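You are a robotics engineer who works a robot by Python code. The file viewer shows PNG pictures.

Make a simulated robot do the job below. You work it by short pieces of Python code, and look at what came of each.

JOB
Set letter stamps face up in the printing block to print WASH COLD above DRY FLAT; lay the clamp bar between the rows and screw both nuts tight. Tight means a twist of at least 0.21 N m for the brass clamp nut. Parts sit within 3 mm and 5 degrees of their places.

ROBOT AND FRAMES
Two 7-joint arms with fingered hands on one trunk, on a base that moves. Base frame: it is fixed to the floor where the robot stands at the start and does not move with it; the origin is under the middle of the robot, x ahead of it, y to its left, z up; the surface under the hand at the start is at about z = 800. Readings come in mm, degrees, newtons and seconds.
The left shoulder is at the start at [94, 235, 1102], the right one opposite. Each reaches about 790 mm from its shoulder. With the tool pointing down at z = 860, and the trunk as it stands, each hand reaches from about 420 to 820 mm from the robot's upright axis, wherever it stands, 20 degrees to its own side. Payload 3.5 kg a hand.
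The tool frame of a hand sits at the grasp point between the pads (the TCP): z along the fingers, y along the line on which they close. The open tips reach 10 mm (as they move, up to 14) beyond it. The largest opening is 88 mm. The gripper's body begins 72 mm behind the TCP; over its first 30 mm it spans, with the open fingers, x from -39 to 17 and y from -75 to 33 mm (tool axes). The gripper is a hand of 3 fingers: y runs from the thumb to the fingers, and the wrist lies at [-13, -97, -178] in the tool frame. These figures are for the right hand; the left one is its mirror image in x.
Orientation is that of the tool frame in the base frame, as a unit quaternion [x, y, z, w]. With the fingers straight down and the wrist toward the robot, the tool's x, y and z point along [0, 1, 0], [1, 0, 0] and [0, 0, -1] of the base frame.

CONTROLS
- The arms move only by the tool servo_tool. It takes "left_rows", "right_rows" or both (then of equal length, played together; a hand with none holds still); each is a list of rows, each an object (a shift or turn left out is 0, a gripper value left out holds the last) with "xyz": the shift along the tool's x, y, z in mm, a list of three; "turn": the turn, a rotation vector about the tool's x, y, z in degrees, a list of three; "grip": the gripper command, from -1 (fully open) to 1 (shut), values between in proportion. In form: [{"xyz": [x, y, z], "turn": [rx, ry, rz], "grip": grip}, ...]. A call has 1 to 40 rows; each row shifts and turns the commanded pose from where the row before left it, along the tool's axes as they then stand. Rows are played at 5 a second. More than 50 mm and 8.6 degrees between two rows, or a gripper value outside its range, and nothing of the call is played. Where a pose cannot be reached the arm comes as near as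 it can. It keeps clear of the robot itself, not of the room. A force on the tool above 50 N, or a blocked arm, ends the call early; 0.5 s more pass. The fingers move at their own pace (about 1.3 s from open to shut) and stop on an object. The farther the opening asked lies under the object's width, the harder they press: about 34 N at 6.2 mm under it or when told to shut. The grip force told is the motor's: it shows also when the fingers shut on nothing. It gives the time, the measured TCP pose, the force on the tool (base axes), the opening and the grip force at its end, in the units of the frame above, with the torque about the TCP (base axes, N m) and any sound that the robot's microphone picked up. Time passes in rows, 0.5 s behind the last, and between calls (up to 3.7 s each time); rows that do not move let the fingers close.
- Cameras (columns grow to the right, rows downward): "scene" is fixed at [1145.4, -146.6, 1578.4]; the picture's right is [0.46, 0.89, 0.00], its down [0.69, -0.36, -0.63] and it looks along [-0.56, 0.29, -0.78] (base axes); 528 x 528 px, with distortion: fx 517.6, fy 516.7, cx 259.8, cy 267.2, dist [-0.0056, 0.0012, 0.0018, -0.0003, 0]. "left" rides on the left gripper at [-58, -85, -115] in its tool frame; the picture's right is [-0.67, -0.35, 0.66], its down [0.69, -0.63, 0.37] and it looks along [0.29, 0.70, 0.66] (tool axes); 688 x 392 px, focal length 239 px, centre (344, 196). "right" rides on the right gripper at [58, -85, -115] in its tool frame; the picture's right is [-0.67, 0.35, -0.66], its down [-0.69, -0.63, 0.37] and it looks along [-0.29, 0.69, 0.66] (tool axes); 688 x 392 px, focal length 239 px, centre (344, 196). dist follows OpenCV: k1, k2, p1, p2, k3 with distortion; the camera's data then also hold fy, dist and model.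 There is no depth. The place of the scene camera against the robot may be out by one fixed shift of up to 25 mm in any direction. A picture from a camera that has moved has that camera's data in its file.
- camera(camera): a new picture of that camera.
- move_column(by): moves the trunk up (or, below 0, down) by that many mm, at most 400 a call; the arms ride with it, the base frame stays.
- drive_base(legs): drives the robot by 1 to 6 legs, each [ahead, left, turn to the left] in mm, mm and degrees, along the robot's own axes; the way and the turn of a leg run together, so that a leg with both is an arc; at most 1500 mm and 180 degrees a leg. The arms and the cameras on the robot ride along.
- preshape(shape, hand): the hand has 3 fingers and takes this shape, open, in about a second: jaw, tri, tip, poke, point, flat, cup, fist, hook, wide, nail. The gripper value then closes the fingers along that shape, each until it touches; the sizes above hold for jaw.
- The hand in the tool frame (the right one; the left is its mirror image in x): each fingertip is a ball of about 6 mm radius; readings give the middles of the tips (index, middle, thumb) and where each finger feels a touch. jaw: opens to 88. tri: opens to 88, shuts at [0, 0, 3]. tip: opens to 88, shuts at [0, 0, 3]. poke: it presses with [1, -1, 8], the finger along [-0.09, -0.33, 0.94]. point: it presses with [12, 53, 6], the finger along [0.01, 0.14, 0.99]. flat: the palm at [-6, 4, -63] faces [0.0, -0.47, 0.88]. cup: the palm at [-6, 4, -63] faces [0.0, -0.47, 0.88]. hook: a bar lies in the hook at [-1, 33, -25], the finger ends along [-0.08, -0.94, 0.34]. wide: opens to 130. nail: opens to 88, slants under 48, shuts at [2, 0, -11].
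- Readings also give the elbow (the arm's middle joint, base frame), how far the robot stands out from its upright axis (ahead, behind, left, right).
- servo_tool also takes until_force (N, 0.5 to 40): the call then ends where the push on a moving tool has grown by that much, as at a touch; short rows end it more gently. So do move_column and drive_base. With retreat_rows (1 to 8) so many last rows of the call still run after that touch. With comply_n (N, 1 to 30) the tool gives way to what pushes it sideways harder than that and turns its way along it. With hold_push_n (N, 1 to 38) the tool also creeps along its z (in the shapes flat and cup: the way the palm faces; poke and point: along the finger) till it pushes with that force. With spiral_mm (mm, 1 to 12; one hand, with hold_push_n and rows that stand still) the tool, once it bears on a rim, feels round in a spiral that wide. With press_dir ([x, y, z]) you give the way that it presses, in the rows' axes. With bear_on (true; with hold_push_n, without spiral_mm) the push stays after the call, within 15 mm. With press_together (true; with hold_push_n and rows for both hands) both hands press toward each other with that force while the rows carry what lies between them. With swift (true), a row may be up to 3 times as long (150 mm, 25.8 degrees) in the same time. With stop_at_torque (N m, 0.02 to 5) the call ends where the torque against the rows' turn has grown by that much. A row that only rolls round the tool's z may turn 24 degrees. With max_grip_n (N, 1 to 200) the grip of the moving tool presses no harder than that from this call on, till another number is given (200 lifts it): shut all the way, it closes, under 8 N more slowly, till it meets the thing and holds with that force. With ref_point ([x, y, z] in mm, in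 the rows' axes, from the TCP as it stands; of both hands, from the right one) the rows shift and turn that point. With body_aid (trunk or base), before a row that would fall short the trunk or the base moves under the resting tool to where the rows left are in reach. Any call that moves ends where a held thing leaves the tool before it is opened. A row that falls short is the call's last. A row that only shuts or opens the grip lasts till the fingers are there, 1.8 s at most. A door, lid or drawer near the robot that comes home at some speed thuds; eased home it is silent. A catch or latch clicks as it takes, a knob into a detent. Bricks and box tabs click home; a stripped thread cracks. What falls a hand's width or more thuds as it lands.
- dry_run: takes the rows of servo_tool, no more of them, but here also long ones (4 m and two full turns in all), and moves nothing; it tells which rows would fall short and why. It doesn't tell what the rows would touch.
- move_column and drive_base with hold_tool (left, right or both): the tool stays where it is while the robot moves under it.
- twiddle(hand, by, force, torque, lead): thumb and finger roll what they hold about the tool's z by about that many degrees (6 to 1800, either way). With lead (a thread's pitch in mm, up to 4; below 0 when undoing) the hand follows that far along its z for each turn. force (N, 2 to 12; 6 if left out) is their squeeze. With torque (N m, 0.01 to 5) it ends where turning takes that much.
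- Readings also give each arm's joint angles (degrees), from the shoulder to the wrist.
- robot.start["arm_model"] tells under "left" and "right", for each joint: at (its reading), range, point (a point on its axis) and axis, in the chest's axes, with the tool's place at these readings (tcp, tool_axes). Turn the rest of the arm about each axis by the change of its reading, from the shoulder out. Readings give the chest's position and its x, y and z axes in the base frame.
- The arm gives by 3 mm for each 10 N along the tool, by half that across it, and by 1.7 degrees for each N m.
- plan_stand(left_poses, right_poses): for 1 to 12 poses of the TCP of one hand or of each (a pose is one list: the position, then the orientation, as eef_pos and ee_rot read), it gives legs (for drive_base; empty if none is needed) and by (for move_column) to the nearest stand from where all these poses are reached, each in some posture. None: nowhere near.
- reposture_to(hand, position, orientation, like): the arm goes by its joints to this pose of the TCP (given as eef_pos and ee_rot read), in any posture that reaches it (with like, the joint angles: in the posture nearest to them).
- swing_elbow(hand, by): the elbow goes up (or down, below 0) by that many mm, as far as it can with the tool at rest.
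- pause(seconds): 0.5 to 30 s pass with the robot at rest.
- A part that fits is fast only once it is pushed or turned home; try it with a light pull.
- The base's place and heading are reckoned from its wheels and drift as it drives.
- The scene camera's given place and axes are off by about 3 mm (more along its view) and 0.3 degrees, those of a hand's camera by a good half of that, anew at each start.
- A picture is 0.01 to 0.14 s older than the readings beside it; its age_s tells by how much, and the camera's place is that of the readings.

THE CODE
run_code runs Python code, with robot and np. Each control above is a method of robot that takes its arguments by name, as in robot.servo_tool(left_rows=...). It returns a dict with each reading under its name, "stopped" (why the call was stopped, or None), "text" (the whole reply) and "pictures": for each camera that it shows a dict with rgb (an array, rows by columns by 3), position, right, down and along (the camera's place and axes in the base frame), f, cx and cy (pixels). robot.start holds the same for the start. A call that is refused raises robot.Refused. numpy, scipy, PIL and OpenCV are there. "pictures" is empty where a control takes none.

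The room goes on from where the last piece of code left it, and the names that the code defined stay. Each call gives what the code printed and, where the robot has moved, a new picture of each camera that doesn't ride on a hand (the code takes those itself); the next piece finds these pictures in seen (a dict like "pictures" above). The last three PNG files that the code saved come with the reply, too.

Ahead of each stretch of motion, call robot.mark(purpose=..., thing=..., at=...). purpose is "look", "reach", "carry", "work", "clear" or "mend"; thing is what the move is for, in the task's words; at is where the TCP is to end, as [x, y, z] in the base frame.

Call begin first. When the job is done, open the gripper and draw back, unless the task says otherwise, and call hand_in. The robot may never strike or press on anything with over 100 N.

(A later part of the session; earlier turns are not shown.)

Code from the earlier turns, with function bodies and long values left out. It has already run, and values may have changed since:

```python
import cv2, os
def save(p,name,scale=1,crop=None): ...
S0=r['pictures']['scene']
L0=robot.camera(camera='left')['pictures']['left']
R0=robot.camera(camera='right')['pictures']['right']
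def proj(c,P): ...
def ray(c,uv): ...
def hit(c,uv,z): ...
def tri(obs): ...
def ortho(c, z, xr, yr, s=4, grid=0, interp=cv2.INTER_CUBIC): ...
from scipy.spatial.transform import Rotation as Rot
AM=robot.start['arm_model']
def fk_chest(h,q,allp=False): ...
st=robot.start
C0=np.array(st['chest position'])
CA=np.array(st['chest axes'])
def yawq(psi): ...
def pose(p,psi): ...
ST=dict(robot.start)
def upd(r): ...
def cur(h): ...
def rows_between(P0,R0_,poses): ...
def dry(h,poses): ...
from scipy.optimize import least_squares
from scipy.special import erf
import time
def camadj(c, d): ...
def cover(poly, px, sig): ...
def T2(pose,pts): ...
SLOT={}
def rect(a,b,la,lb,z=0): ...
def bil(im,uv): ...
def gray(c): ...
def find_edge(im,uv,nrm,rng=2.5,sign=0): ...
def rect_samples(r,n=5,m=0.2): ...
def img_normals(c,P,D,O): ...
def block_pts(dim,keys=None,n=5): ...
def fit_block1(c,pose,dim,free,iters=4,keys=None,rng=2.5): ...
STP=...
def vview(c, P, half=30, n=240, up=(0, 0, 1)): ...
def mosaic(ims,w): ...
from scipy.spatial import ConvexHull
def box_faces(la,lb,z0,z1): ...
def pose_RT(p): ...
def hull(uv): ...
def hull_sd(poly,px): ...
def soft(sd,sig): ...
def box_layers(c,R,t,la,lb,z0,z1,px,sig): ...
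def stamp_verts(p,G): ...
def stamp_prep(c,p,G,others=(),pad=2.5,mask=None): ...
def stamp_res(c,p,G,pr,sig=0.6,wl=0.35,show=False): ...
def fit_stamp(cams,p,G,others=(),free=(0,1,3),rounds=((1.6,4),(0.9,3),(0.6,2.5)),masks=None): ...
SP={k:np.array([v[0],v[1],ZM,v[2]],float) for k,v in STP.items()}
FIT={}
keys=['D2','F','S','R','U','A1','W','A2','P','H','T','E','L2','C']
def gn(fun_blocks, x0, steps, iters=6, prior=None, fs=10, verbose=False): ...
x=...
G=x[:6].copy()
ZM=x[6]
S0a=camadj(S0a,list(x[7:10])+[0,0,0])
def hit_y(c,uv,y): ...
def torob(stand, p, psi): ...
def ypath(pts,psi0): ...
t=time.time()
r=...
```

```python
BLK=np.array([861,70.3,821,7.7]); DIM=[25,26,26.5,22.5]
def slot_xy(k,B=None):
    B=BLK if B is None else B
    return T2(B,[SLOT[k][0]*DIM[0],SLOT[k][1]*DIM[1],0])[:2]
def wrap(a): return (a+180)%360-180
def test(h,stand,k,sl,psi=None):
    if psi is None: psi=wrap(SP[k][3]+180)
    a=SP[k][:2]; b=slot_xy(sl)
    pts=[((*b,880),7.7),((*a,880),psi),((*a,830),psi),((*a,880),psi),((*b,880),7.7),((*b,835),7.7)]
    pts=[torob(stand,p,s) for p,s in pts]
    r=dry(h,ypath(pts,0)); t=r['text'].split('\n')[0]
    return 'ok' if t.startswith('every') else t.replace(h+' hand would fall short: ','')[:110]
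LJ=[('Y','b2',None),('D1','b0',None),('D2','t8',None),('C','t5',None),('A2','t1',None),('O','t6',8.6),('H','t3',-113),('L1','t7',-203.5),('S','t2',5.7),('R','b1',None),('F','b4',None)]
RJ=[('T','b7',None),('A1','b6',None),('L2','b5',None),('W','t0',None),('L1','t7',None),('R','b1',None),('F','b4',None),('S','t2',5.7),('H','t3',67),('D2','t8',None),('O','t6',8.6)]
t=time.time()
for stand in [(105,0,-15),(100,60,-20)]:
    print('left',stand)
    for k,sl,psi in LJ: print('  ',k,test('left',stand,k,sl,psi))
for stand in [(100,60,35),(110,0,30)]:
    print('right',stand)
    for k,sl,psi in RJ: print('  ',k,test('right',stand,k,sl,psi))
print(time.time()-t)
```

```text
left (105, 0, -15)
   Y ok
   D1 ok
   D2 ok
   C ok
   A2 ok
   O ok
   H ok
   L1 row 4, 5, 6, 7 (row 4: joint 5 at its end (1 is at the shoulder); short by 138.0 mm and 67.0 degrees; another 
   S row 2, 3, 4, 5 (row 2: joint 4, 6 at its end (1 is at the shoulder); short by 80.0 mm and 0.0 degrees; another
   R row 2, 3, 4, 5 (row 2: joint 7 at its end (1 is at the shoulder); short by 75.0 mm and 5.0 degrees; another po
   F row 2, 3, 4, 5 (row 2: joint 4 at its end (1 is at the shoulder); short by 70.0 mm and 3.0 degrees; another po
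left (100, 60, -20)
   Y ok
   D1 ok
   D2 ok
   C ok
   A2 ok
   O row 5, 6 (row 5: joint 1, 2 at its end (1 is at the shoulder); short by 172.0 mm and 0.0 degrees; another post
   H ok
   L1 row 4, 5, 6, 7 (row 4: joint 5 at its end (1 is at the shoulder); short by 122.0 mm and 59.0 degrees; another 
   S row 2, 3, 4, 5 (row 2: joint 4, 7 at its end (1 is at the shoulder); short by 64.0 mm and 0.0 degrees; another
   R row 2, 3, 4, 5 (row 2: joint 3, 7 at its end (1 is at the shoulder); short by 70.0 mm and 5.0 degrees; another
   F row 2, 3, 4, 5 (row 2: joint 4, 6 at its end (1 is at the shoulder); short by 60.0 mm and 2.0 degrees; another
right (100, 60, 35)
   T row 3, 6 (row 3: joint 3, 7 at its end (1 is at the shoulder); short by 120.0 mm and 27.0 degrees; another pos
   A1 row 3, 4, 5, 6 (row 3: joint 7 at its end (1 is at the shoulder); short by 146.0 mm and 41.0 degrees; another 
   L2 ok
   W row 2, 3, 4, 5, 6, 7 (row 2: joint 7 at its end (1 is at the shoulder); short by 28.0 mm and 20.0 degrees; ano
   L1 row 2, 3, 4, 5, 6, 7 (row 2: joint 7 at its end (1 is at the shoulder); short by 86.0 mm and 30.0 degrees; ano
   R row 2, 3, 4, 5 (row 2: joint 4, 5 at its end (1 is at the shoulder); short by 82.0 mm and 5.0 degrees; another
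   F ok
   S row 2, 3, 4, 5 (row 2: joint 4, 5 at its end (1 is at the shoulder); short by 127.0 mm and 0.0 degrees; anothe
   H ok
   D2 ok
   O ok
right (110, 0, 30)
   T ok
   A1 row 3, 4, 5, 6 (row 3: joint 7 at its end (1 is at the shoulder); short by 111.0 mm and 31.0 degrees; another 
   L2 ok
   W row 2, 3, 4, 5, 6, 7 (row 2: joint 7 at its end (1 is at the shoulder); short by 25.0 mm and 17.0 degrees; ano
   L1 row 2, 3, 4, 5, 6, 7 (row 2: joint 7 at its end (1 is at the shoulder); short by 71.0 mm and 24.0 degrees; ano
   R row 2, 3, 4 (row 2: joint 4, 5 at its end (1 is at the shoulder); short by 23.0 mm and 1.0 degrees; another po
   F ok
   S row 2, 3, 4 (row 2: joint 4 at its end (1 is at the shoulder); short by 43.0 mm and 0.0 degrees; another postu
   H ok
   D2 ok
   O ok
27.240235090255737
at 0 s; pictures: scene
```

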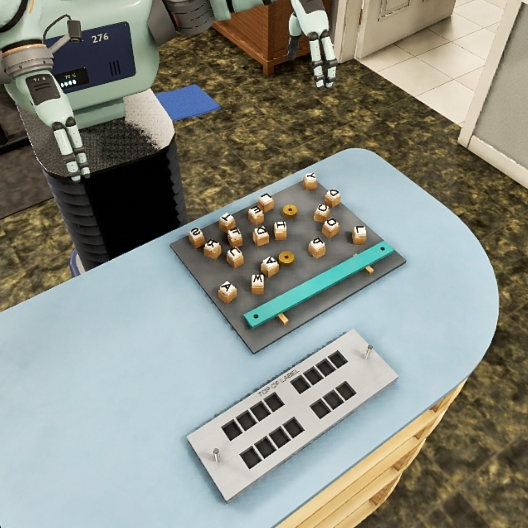

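```python
def rotm(a,th):
    a=a/np.linalg.norm(a); K=np.array([[0,-a[2],a[1]],[a[2],0,-a[0]],[-a[1],a[0],0]]); return np.eye(3)+np.sin(th)*K+(1-np.cos(th))*K@K
AMn={h:dict(p=np.array(AM[h]['point']),a=np.array(AM[h]['axis'])/np.linalg.norm(AM[h]['axis'],axis=1)[:,None],at=np.array(AM[h]['at']),rng=np.array(AM[h]['range']),tcp=np.array(AM[h]['tcp']),A=Rot.from_matrix(np.array(AM[h]['tool_axes']).T).as_matrix()) for h in ('left','right')}
def fk(h,q):
    m=AMn[h]; R=np.eye(3); t=np.zeros(3); pts=np.zeros((7,3)); axs=np.zeros((7,3))
    for i in range(7):
        p=m['p'][i]; pts[i]=R@p+t; axs[i]=R@m['a'][i]; Ri=rotm(m['a'][i],np.radians(q[i]-m['at'][i])); t=R@(p-Ri@p)+t; R=R@Ri
    return R@m['tcp']+t,R@m['A'],pts,axs
CAn=Rot.from_matrix(CA.T).as_matrix()
def chest_of(stand,dz=0):
    R=Rot.from_euler('z',stand[2],degrees=True).as_matrix(); return R@(C0-[2,-1.5,0])+[stand[0],stand[1],dz],R@CAn
def ik(h,q0,P,R,ch,ez=None,iters=40,lim=True):
    # ez: wanted elbow height (base frame)
    Pc=ch[1].T@(np.array(P)-ch[0]); Rc=ch[1].T@R.as_matrix(); q=np.array(q0,float); m=AMn[h]
    for it in range(iters):
        p,A,pts,axs=fk(h,q); e=np.concatenate([(Pc-p),200*Rot.from_matrix(Rc@A.T).as_rotvec()])
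        J=np.concatenate([np.cross(axs,p-pts).T,200*axs.T])
        if ez is not None:
            zz=ch[1][2]; e=np.append(e,0.3*(ez-(zz@pts[3]+ch[0][2]))); Je=np.zeros(7); Je[:3]=0.3*np.cross(axs[:3],pts[3]-pts[:3])@zz; J=np.vstack([J,Je])
        if np.abs(e).max()<0.3: break
        dq=np.degrees(J.T@np.linalg.solve(J@J.T+25*np.eye(len(e)),e)); s=np.abs(dq).max()
        q+=dq*min(1,15/s)
        if lim: q=np.clip(q,m['rng'][:,0],m['rng'][:,1])
    return q,np.abs(e[:6]).max(),ch[1]@pts[3]+ch[0]
def flip(h,q):
    p,A,_,_=fk(h,q); best=None
    for a in (-120,0,120):
        for b in (-120,0,120):
            f=lambda w:Rot.from_matrix(A@fk(h,np.r_[q[:4],w[0],-q[5],w[1]])[1].T).as_rotvec()
            s=least_squares(f,[a,b])
            if best is None or s.cost<best.cost: best=s
    return np.r_[q[:4],wrap(best.x[0]),-q[5],wrap(best.x[1])],best.cost
def sweep(h,stand,k,sl,psi,q0,ezs=(1000,1100,1200,1280)):
    ch=chest_of(stand); a=SP[k][:2]; b=slot_xy(sl); res=[]
    for br in (0,1):
        for ez in ezs:
            q,e,el=ik(h,q0,(*((a+b)/2),860),yawq(7.7),ch,ez,lim=False)
            if br: q=flip(h,q)[0]
            qp,ep,elp=ik(h,q,(*b,840),yawq(7.7),ch,None,lim=False)
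            for t in np.linspace(0,1,8)[1:]:
                q,e,el=ik(h,q,(*((a+b)/2*(1-t)+a*t),860-30*t),yawq(7.7+(psi-7.7)*t),ch,ez,lim=False)
            print('  br',br,'ez',ez,'place',np.round(qp).astype(int),round(ep),'pick',np.round(q).astype(int),round(e),np.round(el).astype(int))
for k,sl in [('W','t0'),('L1','t7'),('T','b7')]:
    print(k); sweep('right',(110,20,30),k,sl,wrap(SP[k][3]+180),st['right_joint angles'])
print('left L1'); sweep('left',(105,0,-15),'L1','t7',-203.5,st['left_joint angles'])
```

```text
W
  br 0 ez 1000 place [  70   39  -43   70 -176   93 -148] 0 pick [  65   51  -47   83 -107  107 -296] 0 [ 590 -170 1000]
  br 0 ez 1100 place [  86   48  -77   70 -149   77 -127] 0 pick [  89   59  -88   84  -70   81 -296] 0 [ 608 -162 1100]
  br 0 ez 1200 place [ 106   46 -115   70 -121   55 -110] 0 pick [ 118   48 -138   83  -20   66 -321] 0 [ 590  -85 1200]
  br 0 ez 1280 place [ 123   28 -158   69  -77   25 -103] 0 pick [ 131   29 -170   84 -340   69    9] 21 [ 562  -38 1239]
  br 1 ez 1000 place [ 72  41 -48  70  62 -91  89] 0 pick [  65   51  -47   83  141 -107  -48] 0 [ 590 -170 1000]
  br 1 ez 1100 place [ 87  48 -78  70  75 -76  96] 0 pick [ 89  59 -88  84 156 -81 -70] 0 [ 608 -162 1100]
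  br 1 ez 1200 place [ 106   46 -115   70   88  -55  100] 0 pick [ 118   48 -138   83  196  -66 -105] 0 [ 590  -85 1200]
  br 1 ez 1280 place [ 122   29 -156   69  114  -27   91] 0 pick [ 131   23 -176   84 -112  -75  225] 18 [ 549   -9 1240]
L1
  br 0 ez 1000 place [  51   62  -31   86 -162   85 -154] 0 pick [  86   -4   11   25 -187  122 -324] 15 [ 497   90 1040]
  br 0 ez 1100 place [  77   75  -76   87 -140   63 -130] 0 pick [ 108    3 -160   21    5   95 -324] 15 [ 500   94 1073]
  br 0 ez 1200 place [ 109   71 -125   87 -124   41 -109] 0 pick [ 116    2 -169   32   20   88 -328] 31 [ 506   92 1125]
  br 0 ez 1280 place [ 127   46 -172   86 -123    7  -59] 0 pick [ 121    2 -171   40 -332   82   29] 46 [ 502   91 1155]
  br 1 ez 1000 place [ 55  66 -40  86  69 -80  78] 0 pick [  86   -3   12   25   76 -122  -60] 13 [ 499   88 1040]
  br 1 ez 1100 place [ 79  76 -79  87  74 -62  85] 0 pick [ 106    2 -161   18  243  -97  -85] 14 [ 502   94 1080]
  br 1 ez 1200 place [ 108   72 -125   87   77  -41   92] 0 pick [ 115    3 -166   32  248  -87  -96] 27 [ 506   91 1122]
  br 1 ez 1280 place [ 127   47 -171   86   62   -7  122] 0 pick [ 119    7 -157   40 -123  -78  259] 37 [ 490  102 1149]
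T
  br 0 ez 1000 place [  56   56  -29   69 -160   80 -164] 0 pick [  59   59  -57  131 -126   66 -201] 0 [ 579 -223 1000]
  br 0 ez 1100 place [  74   68  -69   70 -135   61 -144] 0 pick [  85   66  -88  132 -119   41 -184] 0 [ 602 -200 1100]
  br 0 ez 1200 place [ 101   67 -117   70 -110   39 -128] 0 pick [ 115   59 -123  131 -128   15 -152] 0 [ 594 -140 1200]
  br 0 ez 1280 place [ 116   55 -154   69  -77   18 -125] 0 pick [ 137   37 -151  130 -252   23  -19] 0 [ 536  -33 1280]
  br 1 ez 1000 place [ 58  59 -34  69  67 -77  63] 0 pick [ 59  59 -57 131  90 -66  15] 0 [ 579 -224 1000]
  br 1 ez 1100 place [ 75  69 -71  70  78 -60  69] 0 pick [ 85  66 -88 132  83 -41  17] 0 [ 602 -201 1100]
  br 1 ez 1200 place [ 102   67 -119   70   91  -38   72] 0 pick [ 115   59 -123  131   60  -15   36] 0 [ 594 -140 1200]
  br 1 ez 1280 place [ 119   29 -196   69   72   20  122] 0 pick [ 137   37 -151  130  -60  -23  172] 0 [ 536  -34 1280]
left L1
  br 0 ez 1000 place [ 77  29 -45  56  56 -89  85] 0 pick [  41   75  -31   88  163 -168  -91] 16 [ 435  438 1023]
  br 0 ez 1100 place [ 86  36 -70  56  71 -80  92] 0 pick [  65   85  -68   89  151 -137 -118] 0 [ 451  434 1100]
  br 0 ez 1200 place [ 105   35 -113   56   94  -58   95] 0 pick [ 116   77 -144   88  154  -98 -150] 0 [ 488  371 1200]
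  br 0 ez 1280 place [ 117   25 -146   55  121  -38   87] 0 pick [ 130   57 -178   88 -192  -73  186] 22 [ 521  234 1250]
  br 1 ez 1000 place [  76   29  -42   56 -179   90 -149] 0 pick [  40   74  -29   88 -192  186 -445] 18 [ 435  437 1023]
  br 1 ez 1100 place [  86   36  -70   56 -154   79 -133] 0 pick [  65   85  -69   89 -132  137 -401] 0 [ 452  434 1100]
  br 1 ez 1200 place [ 105   35 -112   56 -117   58 -116] 0 pick [ 116   77 -144   88  -86   98 -390] 0 [ 488  371 1200]
  br 1 ez 1280 place [ 117   25 -147   55  -78   38 -113] 0 pick [ 128   46 -188   89 -393   70  -46] 15 [ 515  273 1247]
at 0 s; pictures: none, as the robot has not moved
```

```python
save(S0,'s.png',4,(0,0,260,300))
for z in (600,700,750,800,850,900):
    print(z,[np.round(hit(S0a,np.array(uv)/2,z)[:2]).astype(int).tolist() for uv in [(88,338),(165,358),(325,300),(350,268),(303,180),(40,215)]])
```

```text
600 [[-183, -158], [-89, -70], [-106, 178], [-162, 240], [-427, 259], [-530, -158]]
700 [[-49, -156], [36, -77], [20, 146], [-30, 201], [-268, 219], [-361, -156]]
750 [[18, -155], [98, -81], [83, 130], [36, 182], [-189, 198], [-276, -155]]
800 [[85, -154], [160, -84], [146, 114], [102, 163], [-110, 178], [-191, -154]]
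850 [[152, -153], [222, -88], [209, 98], [168, 144], [-30, 158], [-107, -153]]
900 [[219, -152], [285, -91], [272, 81], [233, 125], [49, 138], [-22, -152]]
at 0 s; pictures: s.png
```

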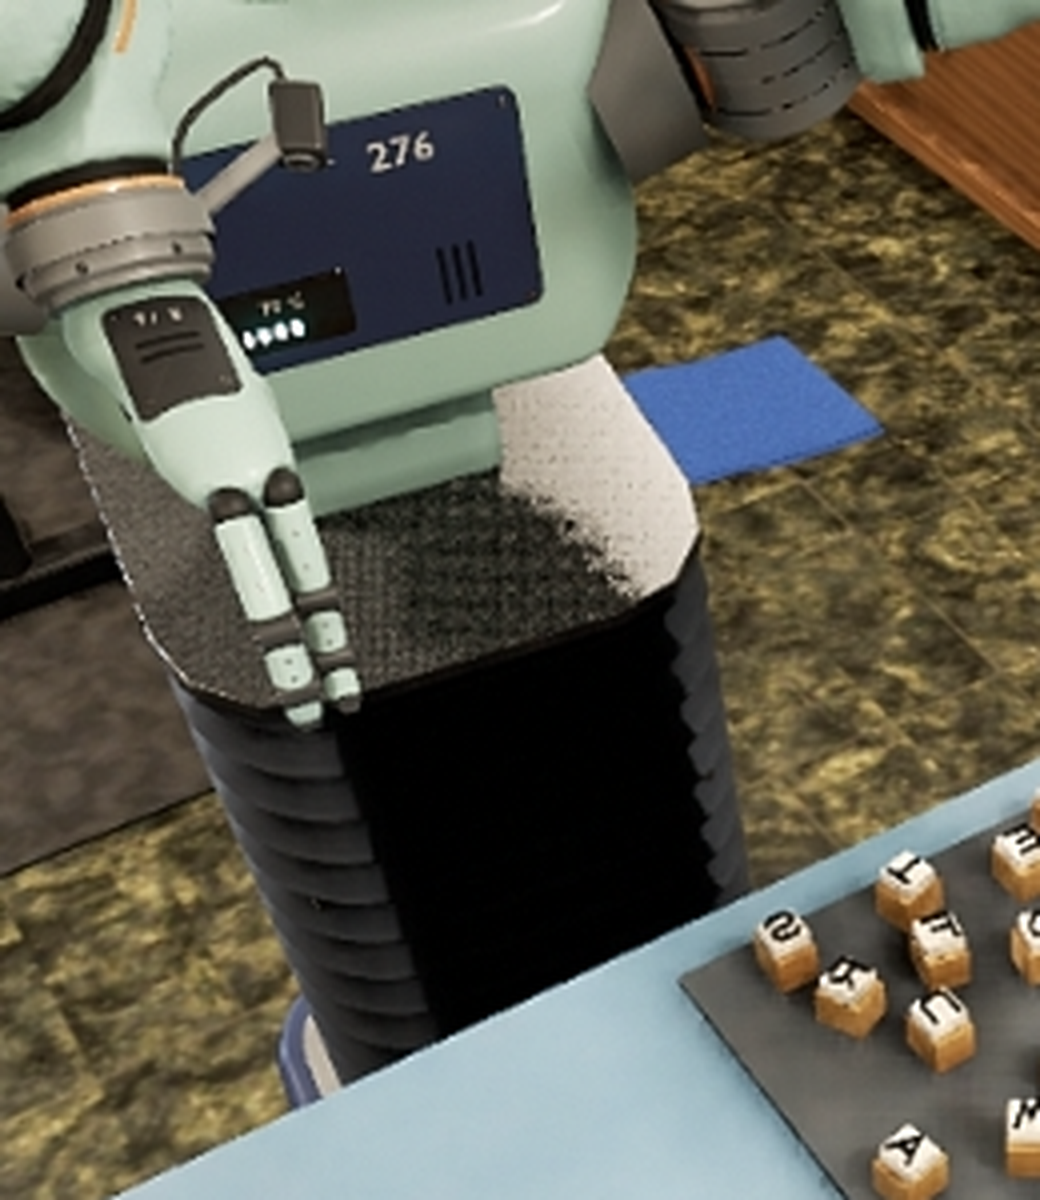

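```python
def edge_dist(s): return (408-0.125*s[1]-s[0])/np.hypot(1,0.125)
def stretch(h,stand,p,psi):
    q,e,el=ik(h,st[h+'_joint angles'],p,yawq(psi),chest_of(stand),None,lim=False); return round(q[3]),round(e)
for stand in [(112,-20,30),(115,-50,30),(112,-20,22),(110,0,22),(108,20,22),(115,-50,36),(112,-20,40),(95,-20,36),(90,0,40),(80,0,45)]:
    print(stand,round(edge_dist(stand)),'elbow at b1,t0,b7',[stretch('right',stand,(*slot_xy(s),835),7.7) for s in ('b1','t0','b7')])
    for k,sl,psi in [('S','t2',5.7),('R','b1',None),('F','b4',None)]: print('    ',k,test('right',stand,k,sl,psi))
```

```text
(112, -20, 30) 296 elbow at b1,t0,b7 [(46, 0), (61, 0), (67, 0)]
     S ok
     R ok
     F ok
(115, -50, 30) 297 elbow at b1,t0,b7 [(36, 0), (53, 0), (65, 0)]
     S ok
     R ok
     F ok
(112, -20, 22) 296 elbow at b1,t0,b7 [(5, 8), (41, 0), (53, 0)]
     S ok
     R row 6 (row 6: the arm is stretched; short by 11.0 mm and 0.0 degrees; the last pose is in reach with the trunk
     F ok
(110, 0, 22) 296 elbow at b1,t0,b7 [(22, 0), (48, 0), (55, 0)]
     S ok
     R ok
     F ok
(108, 20, 22) 295 elbow at b1,t0,b7 [(33, 0), (54, 0), (57, 0)]
     S row 4 (row 4: the arm would meet the robot's body; short by 6.0 mm and 0.0 degrees; another posture of the arm
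     R row 3 (row 3: joint 5 at its end (1 is at the shoulder); short by 14.0 mm and 0.0 degrees; another posture of 
     F ok
(115, -50, 36) 297 elbow at b1,t0,b7 [(52, 0), (65, 0), (73, 0)]
     S ok
     R ok
     F ok
(112, -20, 40) 296 elbow at b1,t0,b7 [(66, 0), (77, 0), (79, 0)]
     S row 2, 3, 4, 5 (row 2: joint 4, 5 at its end (1 is at the shoulder); short by 89.0 mm and 0.0 degrees; another
     R row 2, 3, 4, 5 (row 2: joint 4, 5 at its end (1 is at the shoulder); short by 60.0 mm and 4.0 degrees; another
     F ok
(95, -20, 36) 313 elbow at b1,t0,b7 [(52, 0), (66, 0), (69, 0)]
     S row 2, 3, 4 (row 2: joint 4 at its end (1 is at the shoulder); short by 45.0 mm and 0.0 degrees; another postu
     R row 2, 3, 4 (row 2: joint 4, 5 at its end (1 is at the shoulder); short by 26.0 mm and 2.0 degrees; another po
     F ok
(90, 0, 40) 316 elbow at b1,t0,b7 [(62, 0), (75, 0), (73, 0)]
     S row 2, 3, 4, 5 (row 2: joint 4, 5 at its end (1 is at the shoulder); short by 94.0 mm and 0.0 degrees; another
     R row 2, 3, 4, 5 (row 2: joint 4, 5 at its end (1 is at the shoulder); short by 59.0 mm and 4.0 degrees; another
     F ok
(80, 0, 45) 325 elbow at b1,t0,b7 [(65, 0), (78, 0), (74, 0)]
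     S row 2, 3, 4, 5 (row 2: joint 4, 5 at its end (1 is at the shoulder); short by 112.0 mm and 0.0 degrees; anothe
     R row 2, 3, 4, 5 (row 2: joint 4 at its end (1 is at the shoulder); short by 76.0 mm and 5.0 degrees; another po
     F ok
at 0 s; pictures: scene
```

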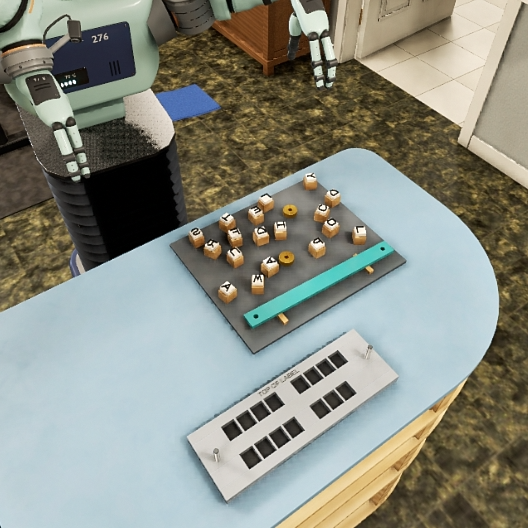

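```python
for ps in [[(930,-60),(900,-300)],[(960,-150)],[(980,-200)],[(940,-100),(940,-300)],[(990,-300)],[(1000,-250)],[(950,0)],[(960,-50),(930,-400)]]:
    r=robot.plan_stand(right_poses=[pose((*p,835),7) for p in ps]); print(ps,r['text'].replace('\n',' '))
A_=(115,-50,33)
for k,sl in [('W','t0'),('T','b7'),('S','t2'),('H','t3')]:
    print(k); sweep('right',A_,k,sl,wrap(SP[k][3]+180) if k in 'WT' else SP[k][3],st['right_joint angles'],(1000,1100,1180))
```

```text
[(930, -60), (900, -300)] legs: [[150.0, -150.0, 0.0], [0.0, 0.0, 15.0]] by: -100.0
[(960, -150)] legs: [[150.0, -150.0, 0.0], [0.0, 0.0, 15.0]] by: -100.0
[(980, -200)] legs: [[150.0, -150.0, 0.0], [0.0, 0.0, 15.0]] by: -100.0
[(940, -100), (940, -300)] legs: [[150.0, -150.0, 0.0], [0.0, 0.0, 15.0]] by: -100.0
[(990, -300)] legs: [[150.0, -150.0, 0.0], [0.0, 0.0, 15.0]] by: -100.0
[(1000, -250)] legs: [[150.0, -150.0, 0.0], [0.0, 0.0, 15.0]] by: -100.0
[(950, 0)] legs: [[150.0, -150.0, 0.0], [0.0, 0.0, 90.0]] by: -100.0
[(960, -50), (930, -400)] legs: [[150.0, -375.0, 0.0], [0.0, 0.0, 90.0]] by: -100.0
W
  br 0 ez 1000 place [  75   32  -43   59 -179   92 -147] 0 pick [  69   44  -49   76 -108  105 -292] 0 [ 604 -177 1000]
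  br 0 ez 1100 place [  89   40  -79   59 -148   77 -127] 0 pick [  92   52  -91   77  -66   78 -293] 0 [ 620 -167 1100]
  br 0 ez 1180 place [ 103   39 -108   59 -123   61 -115] 0 pick [ 114   44 -131   76  -24   66 -313] 0 [ 601 -111 1180]
  br 1 ez 1000 place [ 77  34 -50  59  61 -90  90] 0 pick [  69   44  -49   76  138 -105  -46] 0 [ 604 -177 1000]
  br 1 ez 1100 place [ 89  40 -79  59  76 -77  96] 0 pick [ 92  52 -91  77 158 -78 -69] 0 [ 620 -167 1100]
  br 1 ez 1180 place [ 102   39 -108   59   90  -62   98] 0 pick [ 114   44 -131   76  192  -66  -97] 0 [ 601 -112 1180]
T
  br 0 ez 1000 place [  59   53  -31   69 -165   83 -159] 0 pick [  66   51  -62  124 -129   66 -195] 0 [ 604 -216 1000]
  br 0 ez 1100 place [  77   65  -71   69 -139   65 -138] 0 pick [  90   57  -90  124 -120   42 -177] 0 [ 622 -192 1100]
  br 0 ez 1180 place [  96   65 -106   69 -120   49 -125] 0 pick [ 111   53 -114  124 -122   21 -155] 0 [ 609 -151 1180]
  br 1 ez 1000 place [ 62  57 -39  69  66 -79  71] 0 pick [ 66  51 -62 124  87 -66  21] 0 [ 604 -216 1000]
  br 1 ez 1100 place [ 78  65 -73  69  77 -64  77] 0 pick [ 90  57 -90 124  81 -42  25] 0 [ 622 -192 1100]
  br 1 ez 1180 place [  96   65 -106   69   86  -49   80] 0 pick [ 111   53 -114  124   69  -21   35] 0 [ 609 -151 1180]
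S
  br 0 ez 1000 place [  68   39  -40   70 -179   95 -149] 0 pick [  76   38  -79  138 -223  175 -131] 2 [ 598 -131 1005]
  br 0 ez 1100 place [  84   49  -74   70 -151   79 -128] 0 pick [  97   39  -97  138 -175  133  -79] 0 [ 604  -94 1100]
  br 0 ez 1180 place [ 100   50 -103   70 -131   63 -114] 0 pick [ 115   34 -112  138 -155  108  -54] 0 [ 577  -54 1180]
  br 1 ez 1000 place [ 71  42 -47  70  62 -92  90] 0 pick [  76   38  -79  138  137 -185  229] 2 [ 598 -131 1005]
  br 1 ez 1100 place [ 84  49 -75  70  74 -78  97] 0 pick [  97   39  -97  138  103 -133  199] 0 [ 604  -94 1100]
  br 1 ez 1180 place [  99   50 -102   70   83  -64  100] 0 pick [ 115   34 -112  138   94 -108  195] 0 [ 577  -54 1180]
H
  br 0 ez 1000 place [  66   44  -40   74 -176   94 -149] 0 pick [  74   39  -66  110 -161   82 -151] 0 [ 599 -139 1000]
  br 0 ez 1100 place [  84   54  -77   75 -149   76 -126] 0 pick [  95   43  -91  110 -150   63 -126] 0 [ 612 -118 1100]
  br 0 ez 1180 place [ 102   53 -109   74 -129   59 -111] 0 pick [ 114   39 -113  110 -145   46 -103] 0 [ 590  -81 1180]
  br 1 ez 1000 place [ 70  47 -48  74  64 -90  91] 0 pick [ 74  39 -66 110  66 -82  76] 0 [ 599 -139 1000]
  br 1 ez 1100 place [ 85  54 -78  74  75 -76  97] 0 pick [ 95  43 -91 110  64 -63  88] 0 [ 612 -118 1100]
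  br 1 ez 1180 place [ 101   54 -107   75   83  -60  101] 0 pick [ 114   39 -113  110   58  -46  101] 0 [ 590  -81 1180]
at 0 s; pictures: scene
```

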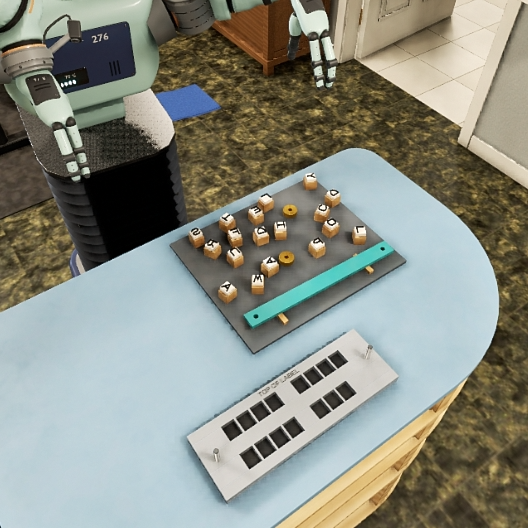

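```python
for stand in [(88,-82,42),(89,-95,43),(86,-70,40)]:
    print(stand,round(edge_dist(stand)),'elbow at b1,t0,b7',[stretch('right',stand,(*slot_xy(s),835),7.7) for s in ('b1','t0','b7')])
    for k,sl,psi in [('S','t2',5.7),('R','b1',None),('F','b4',None),('T','b7',None),('L2','b5',None),('H','t3',67),('A1','b6',None)]: print('    ',k,test('right',stand,k,sl,psi))
```

```text
(88, -82, 42) 328 elbow at b1,t0,b7 [(42, 0), (57, 0), (67, 0)]
     S ok
     R ok
     F ok
     T ok
     L2 ok
     H ok
     A1 row 3, 4, 5, 6 (row 3: joint 7 at its end (1 is at the shoulder); short by 99.0 mm and 28.0 degrees; another p
(89, -95, 43) 328 elbow at b1,t0,b7 [(40, 0), (55, 0), (67, 0)]
     S ok
     R ok
     F ok
     T ok
     L2 ok
     H ok
     A1 row 3, 4, 5, 6 (row 3: joint 7 at its end (1 is at the shoulder); short by 97.0 mm and 27.0 degrees; another p
(86, -70, 40) 328 elbow at b1,t0,b7 [(40, 0), (56, 0), (65, 0)]
     S ok
     R ok
     F ok
     T ok
     L2 ok
     H ok
     A1 row 3, 4, 5, 6 (row 3: joint 7 at its end (1 is at the shoulder); short by 106.0 mm and 30.0 degrees; another
at 0 s; pictures: scene
```

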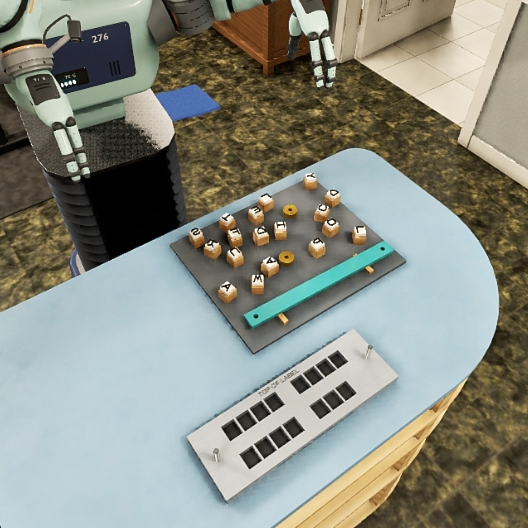

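```python
LOG=[]
def snap(h,tag=''):
    c=robot.camera(camera=h)['pictures'][h]; c=camadj(c,np.zeros(6)); P,R=cur(h); c['tcp']=P; c['R']=R; c['hand']=h; c['tag']=tag; c['tips']=np.array(ST[h+'_fingertips']); c['epoch']=EPOCH; LOG.append(c); return c
EPOCH=1
robot.mark(purpose='reach',thing='letter stamps',at=[507,155,1098])
r=upd(robot.drive_base(legs=[[51.5,-111.3,42]])); print(r['text'])
R1=snap('right'); L1=snap('left'); save(R1,'r.png',2); save(L1,'l.png',2)
```

```text
clock: 2.2
left_eef_pos: [267.4, 446.1, 1133.7]
left_ee_rot: [0.416, 0.909, -0.001, 0.001]
left_wrist_force: [0.2, -0.2, 0.2]
left_torque: [0.03, 0.03, 0.0]
left_width: 87.9
left_gripper_force: 0.2
left_shape: jaw
left_fingertips: [[-5.4, 48.5, 1.9], [9.0, 49.9, 3.7], [-0.3, -49.9, 1.4]]
left_joint angles: [89.6, 88.9, -37.3, 115.4, 124.8, -112.9, 87.0]
left_elbow: [-69.4, 435.4, 1181.5]
right_eef_pos: [511.6, 147.2, 1100.2]
right_ee_rot: [0.418, 0.909, -0.001, 0.0]
right_wrist_force: [0.6, 0.0, 0.6]
right_torque: [0.03, 0.01, -0.01]
right_width: 87.5
right_gripper_force: 0.1
right_shape: jaw
right_fingertips: [[5.1, 48.8, 1.4], [-8.7, 49.9, 2.3], [-0.1, -49.9, 1.1]]
right_joint angles: [121.1, 65.8, -72.8, 119.6, -129.5, 106.6, -132.2]
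right_elbow: [577.4, -180.5, 1248.3]
trunk travel left (down, up): [-175.0, 280.0]
robot x, y, heading: [88.8, -85.7, 40.7]
stands out: [548.0, 259.0, 564.0, 454.0]
chest position: [113.1, -60.5, 1095.0]
chest axes: [[0.7415, 0.6378, -0.2084], [-0.6522, 0.758, -0.0005], [0.1576, 0.1362, 0.9781]]
at 2 s; pictures: scene, r.png, l.png
```

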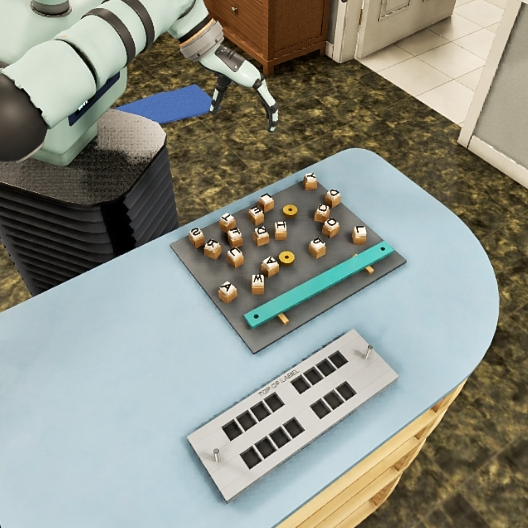

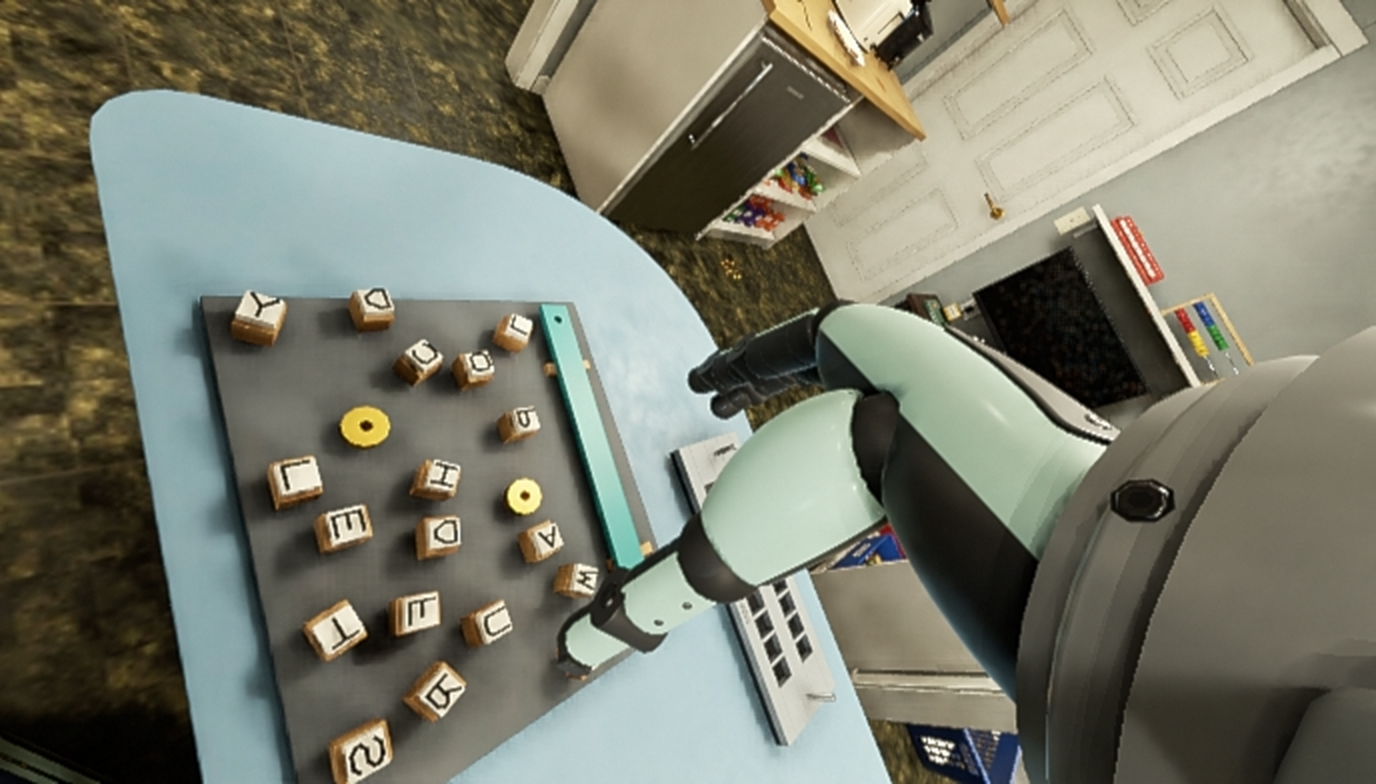

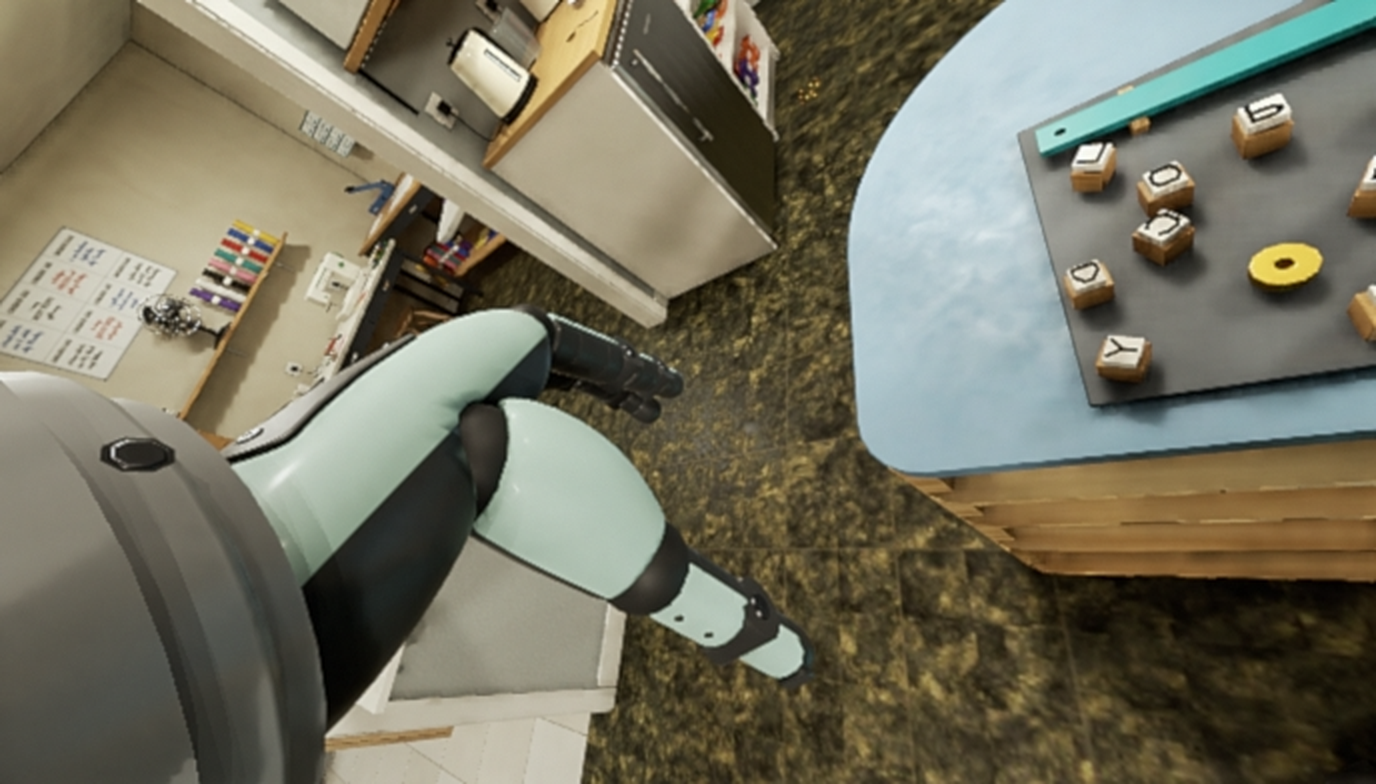

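```python
def handmask(c,extra=3):
    # rough mask of the hand in its own picture (open jaw)
    m=np.zeros(c['rgb'].shape[:2],np.uint8)
    poly=np.array([(688,160),(555,205),(430,145),(405,150),(340,185),(352,212),(380,205),(335,262),(275,315),(280,340),(330,328),(445,268),(505,360),(505,392),(688,392)])
    if c['hand']=='left': poly[:,0]=688-poly[:,0]
    cv2.fillPoly(m,[poly],1); return cv2.dilate(m,np.ones((2*extra+1,)*2,np.uint8))>0
F1={}
for k in SP:
    oth=[SP[j] for j in SP if j!=k]
    a=fit_stamp([R1],SP[k],G,oth,masks=[handmask(R1)],rounds=((2.5,6),(1.5,4),(0.6,2.5))); b=fit_stamp([L1],SP[k],G,oth,masks=[handmask(L1)],rounds=((2.5,6),(1.5,4),(0.6,2.5)))
    F1[k]=(a,b); print(k,*[(np.round((f[0]-SP[k])[[0,1,3]],1),round(f[1],1)) if f[0] is not None else None for f in (a,b)])
```

```text
Y (array([ 15.1,  10.8, -74.2]), np.float64(11.2)) (array([ 12.2, -10.6,  -2.3]), np.float64(5.4))
D1 (array([ 12.9, -11.8,  -2.8]), np.float64(6.3)) (array([ 12.6, -12.6,  -0.8]), np.float64(5.4))
C (array([ 10.5, -13.7, -95.2]), np.float64(7.6)) (array([ 10.9, -13.3,  -3. ]), np.float64(6.5))
O (array([  8.4, -13.7,  -0.6]), np.float64(7.8)) (array([ 10.1, -13.7,   9.5]), np.float64(10.8))
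L1 (array([ 11.9, -12.8,  -1.5]), np.float64(7.6)) (array([ 11.7, -15.1,  -3.2]), np.float64(8.3))
P (array([  6.7, -13.7,  -1.7]), np.float64(5.7)) (array([  7.4, -13.7,  -3.5]), np.float64(8.3))
L2 (array([ 9.5, -8.2, -2.1]), np.float64(4.8)) (array([ 1.5, -5.4, -3.1]), np.float64(7.9))
E (array([  9. , -10.1,  -1.6]), np.float64(9.6)) None
H (array([ 8. , -9.4,  1.4]), np.float64(8.1)) (array([-11.6,  -3.6,   4.7]), np.float64(5.1))
D2 (array([ 6.4, -9.8, -4.2]), np.float64(4.7)) None
T (array([ 5.7, -8.1, -2.9]), np.float64(6.4)) None
F (array([ 4.8, -9. , -1.3]), np.float64(5.6)) None
S (array([ 4. , -8.2, -2.1]), np.float64(6.3)) None
R (array([ 4.6, -8.9,  1.2]), np.float64(5.2)) None
U (array([  4.5, -10. ,  -0.7]), np.float64(4.5)) None
A1 (array([-1.6, 11.2,  8.5]), np.float64(15.9)) None
W (array([  4.4, -12.4,  -0.7]), np.float64(4.8)) None
A2 None None
at 2 s; pictures: none, as the robot has not moved
```

```python
def rigid2(A,B):
    A=np.array(A);B=np.array(B); a=A-A.mean(0); b=B-B.mean(0)
    th=np.arctan2(np.sum(a[:,0]*b[:,1]-a[:,1]*b[:,0]),np.sum(a*b)); c,s=np.cos(th),np.sin(th); R=np.array([[c,-s],[s,c]]); t=B.mean(0)-R@A.mean(0)
    return np.array([t[0],t[1],0,np.degrees(th)]),B-(A@R.T+t)
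def xf_pose(T,p):
    q=np.array(p,float); q[:3]=T2(T,q[:3]); q[3]+=T[3]; return q
def xf_cam(T,c):
    c2=camadj(c,[0,0,0,0,0,T[3]]); c2['position']=T2(T,c['position']); return c2
ks=['D1','P','L2','D2','T','F','S','R','U','W']
T01,res=rigid2([SP[k][:2] for k in ks],[F1[k][0][0][:2] for k in ks]); print(T01,np.round(res,1))
SP0=dict(SP); SP={k:xf_pose(T01,v) for k,v in SP.items()}; BLK=xf_pose(T01,BLK); Sa=xf_cam(T01,S0a); L0e=xf_cam(T01,L0); R0e=xf_cam(T01,R0)
for k in SP:
    oth=[SP[j] for j in SP if j!=k]
    a=fit_stamp([R1],SP[k],G,oth,masks=[handmask(R1)],rounds=((1.,3),(0.6,2.5))); b=fit_stamp([L1],SP[k],G,oth,masks=[handmask(L1)],rounds=((1.,3),(0.6,2.5)))
    print(k,np.round(SP[k],1),*[(np.round((f[0]-SP[k])[[0,1,3]],1),round(f[1],1)) if f[0] is not None else None for f in (a,b)])
print(BLK)
save(ortho(R1,840,(400,660),(30,390),4,20),'r.png')
```

```text
[ 1.73369687  4.57807755  0.         -1.61432586] [[ 1.  -2.4]
 [-2.3 -1.3]
 [ 1.3 -0.3]
 [-0.2  0.4]
 [ 0.2  0.2]
 [-0.5  0.6]
 [ 0.6  0.4]
 [ 0.7  0.9]
 [-0.2  0.9]
 [-0.6  0.7]]
Y [437.3 345.  811.4  70.8] (array([ 1.4, -1.7, -1.3]), np.float64(6.9)) (array([ 0.8, -3.1, -0.8]), np.float64(5.4))
D1 [504.4 358.7 811.4 102.3] (array([ 1.1, -2.2,  0. ]), np.float64(7.0)) (array([ 0.8, -3.1,  0.5]), np.float64(5.3))
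C [532.9 313.1 811.4  37.7] (array([ 0.4, -0.9, -1.1]), np.float64(6.1)) (array([ 0.3, -3. , -1.6]), np.float64(6.0))
O [576.1 306.4 811.4   7. ] (array([-0.6, -1.1,  2.1]), np.float64(7.5)) (array([ 0.7, -2.4, 12.3]), np.float64(7.1))
L1 [619.8 344.8 811.4 -25.1] (array([ 0.2, -0.1,  0.2]), np.float64(7.7)) (array([ 0.3, -2.4, -1.4]), np.float64(8.2))
P [608.1 253.1 811.4 -84.8] (array([-2.3, -1.3,  0.4]), np.float64(5.9)) (array([-0.5, -1.7, -3.9]), np.float64(7.5))
L2 [448.7 227.4 811.4 -81.9] (array([ 1.3, -0.4, -0.3]), np.float64(4.8)) (array([ 0.4, -3.1, -1.5]), np.float64(5.7))
E [470.8 192.1 811.4  95.5] (array([ 1.6, -0.9,  0. ]), np.float64(10.1)) None
H [533.3 214.1 811.4  65.6] (array([0. , 0.6, 4.1]), np.float64(8.0)) (array([-1.3, -2.8,  6.2]), np.float64(7.9))
D2 [528.3 172.3 811.4  85.7] (array([-0.2,  0.4, -2.6]), np.float64(4.7)) None
T [462.5 130.3 811.4 -68.9] (array([ 0.2,  0.2, -1.2]), np.float64(6.4)) None
F [507.  125.5 811.4 173.9] (array([-0.3,  0.6,  0.7]), np.float64(5.7)) None
S [469.   59.5 811.4   4.1] (array([ 0.6,  0.4, -0.5]), np.float64(6.3)) None
R [511.8  73.4 811.4 209.6] (array([0.7, 0.8, 2.7]), np.float64(5.2)) None
U [551.8 102.4 811.4   8.7] (array([-0.2,  0.9,  0.9]), np.float64(4.5)) None
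A1 [604.5 149.  811.4 -80. ] (array([-0.2,  1. ,  2.7]), np.float64(5.4)) None
W [629.4 109.6 811.4 -29.9] (array([-0.5,  0.7,  0.9]), np.float64(4.9)) None
A2 [618.5  52.9 811.4 106.3] None None
[864.37242972  50.59445062 821.           6.08567414]
at 2 s; pictures: r.png
```

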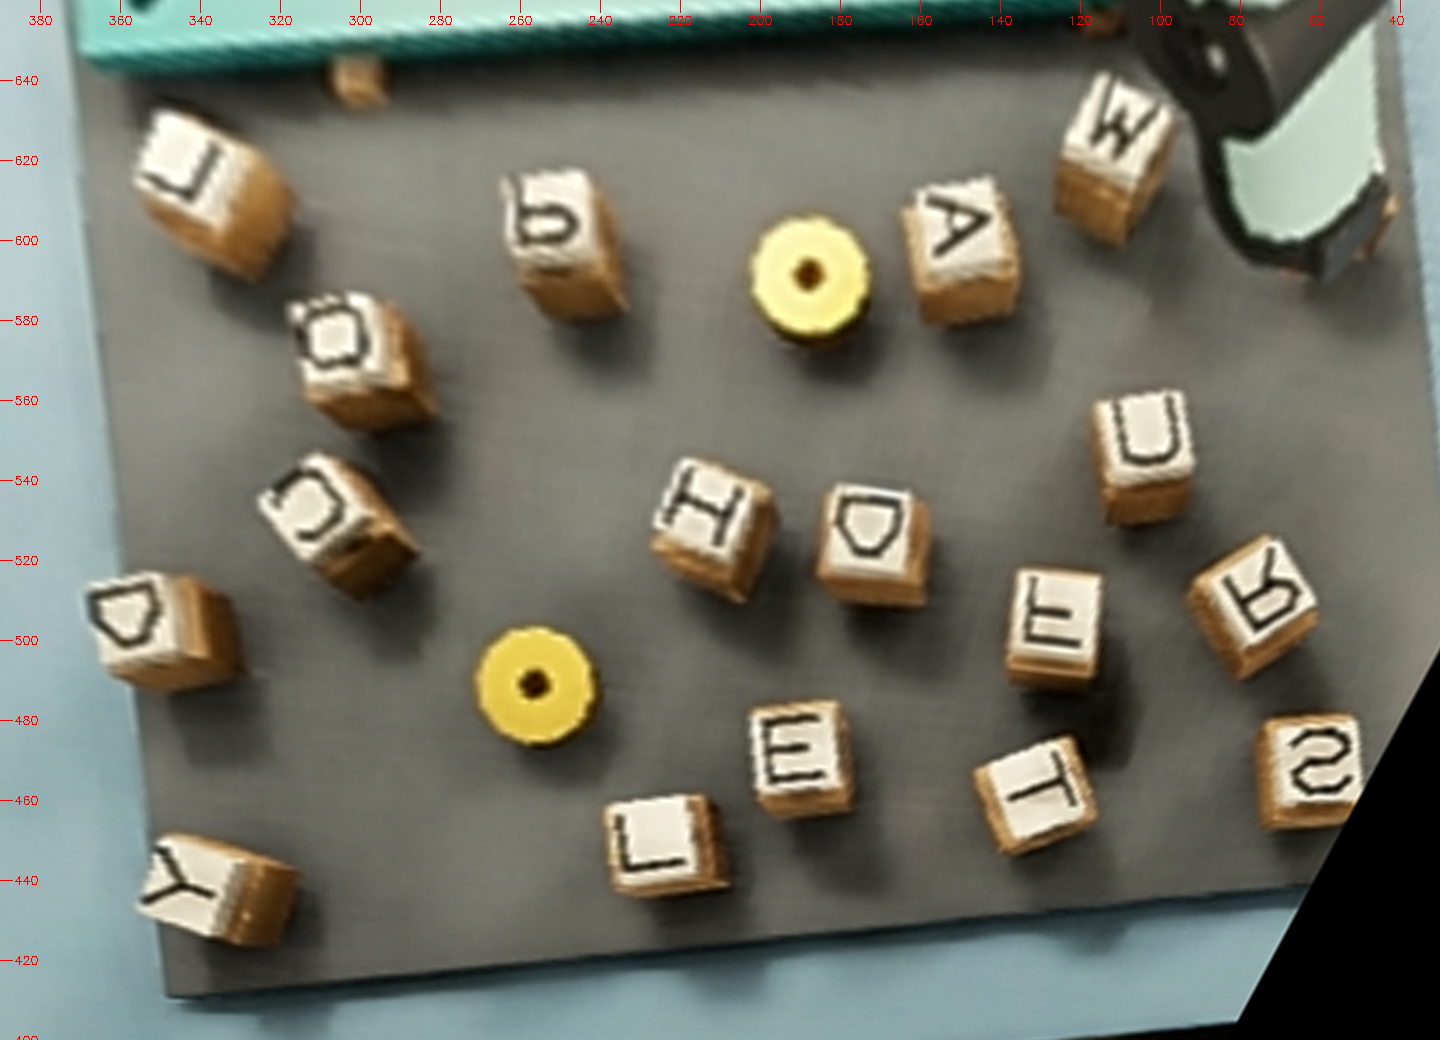

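```python
from scipy.spatial.transform import Slerp
def psi_of(R): y=R.apply([0,1,0]); return np.degrees(np.arctan2(y[1],y[0]))
PSI={h:psi_of(cur(h)[1]) for h in ('left','right')}
def curpsi(h):
    p=psi_of(cur(h)[1]); PSI[h]=PSI[h]+wrap(p-PSI[h]); return PSI[h]
def gval(w): return float(np.clip(1-w/44.,-1,1))
def chaikin(pts,r=25):
    out=[pts[0]]
    for i in range(1,len(pts)-1):
        a,b,c=pts[i-1],pts[i],pts[i+1]; la=np.linalg.norm((b-a)[:3]); lc=np.linalg.norm((c-b)[:3])
        p=b+(a-b)*min(0.5,r/max(la,1e-6)); q=b+(c-b)*min(0.5,r/max(lc,1e-6))
        for t in np.linspace(0,1,7): out.append((1-t)**2*p+2*t*(1-t)*b+t*t*q)
    out.append(pts[-1]); return np.array(out)
def plan_path(h,way,w=None,vmax=40,amax=8.2,r=25,wspan=(0.0,0.6),nmin=1,n=None):
    # way: list of (x,y,z,psi); smooth, eased path; w: opening at the end
    P,R=cur(h); p0=np.r_[P,curpsi(h)]; pts=chaikin([p0]+[np.array(a,float) for a in way],r)
    d=np.diff(pts,axis=0); cost=np.maximum(np.linalg.norm(d[:,:3],axis=1)/vmax,np.abs(d[:,3])/amax)+1e-9; s=np.r_[0,np.cumsum(cost)]
    if n is None:
        n=nmin
        while True:
            v=np.minimum(np.minimum(np.arange(n)+1,n-np.arange(n))/2.5,1)
            if v.sum()>=s[-1]: break
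            n+=1
    v=np.minimum(np.minimum(np.arange(n)+1,n-np.arange(n))/2.5,1); ss=np.cumsum(v)/v.sum()*s[-1]
    Q=np.stack([np.interp(ss,s,pts[:,i]) for i in range(4)],1)
    tilt=(R*yawq(p0[3]).inv()).as_rotvec(); poses=[]; w0=ST[h+'_width']
    for i,q in enumerate(Q):
        f=(i+1)/n; g=None
        if w is not None and f>=wspan[0]: g=gval(w0+(w-w0)*min(1,(f-wspan[0]+1e-6)/(wspan[1]-wspan[0])))
        poses.append((q[:3],Rot.from_rotvec(tilt*max(0,1-2*f))*yawq(q[3]),g))
    return rows_between(P,R,poses)
def brief(h):
    P,R=cur(h); z=R.apply([0,0,1])
    print(h,'t',ST['clock'],'stop',ST['stopped'],'pos',P,'psi %.2f'%curpsi(h),'tilt',np.round(np.degrees(z[:2]),2),'F',ST[h+'_wrist_force'],'w',ST[h+'_width'],'gf',ST[h+'_gripper_force'],'q',np.round(ST[h+'_joint angles']).astype(int),'elb',np.round(ST[h+'_elbow']).astype(int))
def play(h,rows,check=True,**kw):
    if check:
        t=robot.dry_run(**{h+'_rows':rows})['text']
        if not t.startswith('every'): raise RuntimeError(t)
    r=upd(robot.servo_tool(**{h+'_rows':rows},**kw)); brief(h)
    extra=[l for l in r['text'].split('\n') if l.split(':')[0] not in robot.start and l.strip()]
    if extra: print('   |',' | '.join(extra))
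    return r
def go(h,way,w=None,check=True,kw={},**k): return play(h,plan_path(h,way,w,**k),check,**kw)
p=SP['T']; tgt=(p[0],p[1],905,wrap(p[3]+180))
robot.mark(purpose='reach',thing='letter stamp T',at=[float(p[0]),float(p[1]),830])
r=go('right',[tgt],w=32); print(r['text'])
c=snap('right','T hover'); save(c,'r.png',2)
```

```text
right t 6.1 stop None pos [461.8 131.2 904.5] psi 111.32 tilt [0.23 0.04] F [0.9, 0.1, 0.0] w 33.7 gf 0.1 q [ 145   51 -146  126 -113   -6 -132] elb [ 522 -131 1316]
   | right joints allow a turn about the tool's z of: [0.0, 0.0]
clock: 6.1
left_eef_pos: [267.0, 446.4, 1133.6]
left_ee_rot: [0.416, 0.909, -0.001, 0.001]
left_wrist_force: [0.0, -0.3, 0.3]
left_torque: [0.0, -0.01, 0.0]
left_width: 87.9
left_gripper_force: 0.0
left_shape: jaw
left_fingertips: [[-5.4, 48.5, 1.9], [9.0, 49.9, 3.7], [-0.3, -49.9, 1.4]]
left_joint angles: [89.8, 88.9, -37.4, 115.3, 124.9, -113.1, 87.1]
left_elbow: [-69.4, 435.4, 1181.5]
right_eef_pos: [461.8, 131.2, 904.5]
right_ee_rot: [-0.185, 0.983, 0.0, 0.002]
right_wrist_force: [0.9, 0.1, 0.0]
right_torque: [0.03, 0.0, 0.04]
right_width: 33.7
right_gripper_force: 0.1
right_shape: jaw
right_fingertips: [[5.7, 21.7, 2.6], [-8.1, 21.8, 3.5], [-0.1, -21.7, 1.6]]
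right_joint angles: [144.9, 51.2, -146.3, 126.2, -113.2, -5.8, -132.3]
right_elbow: [522.4, -131.4, 1315.9]
right joints allow a turn about the tool's z of: [0.0, 0.0]
trunk travel left (down, up): [-175.0, 280.0]
robot x, y, heading: [88.7, -85.7, 40.7]
stands out: [547.0, 259.0, 564.0, 386.0]
chest position: [112.4, -60.4, 1093.5]
chest axes: [[0.7416, 0.6375, -0.2089], [-0.652, 0.7582, -0.001], [0.1578, 0.1369, 0.9779]]
at 6 s; pictures: scene, r.png
```

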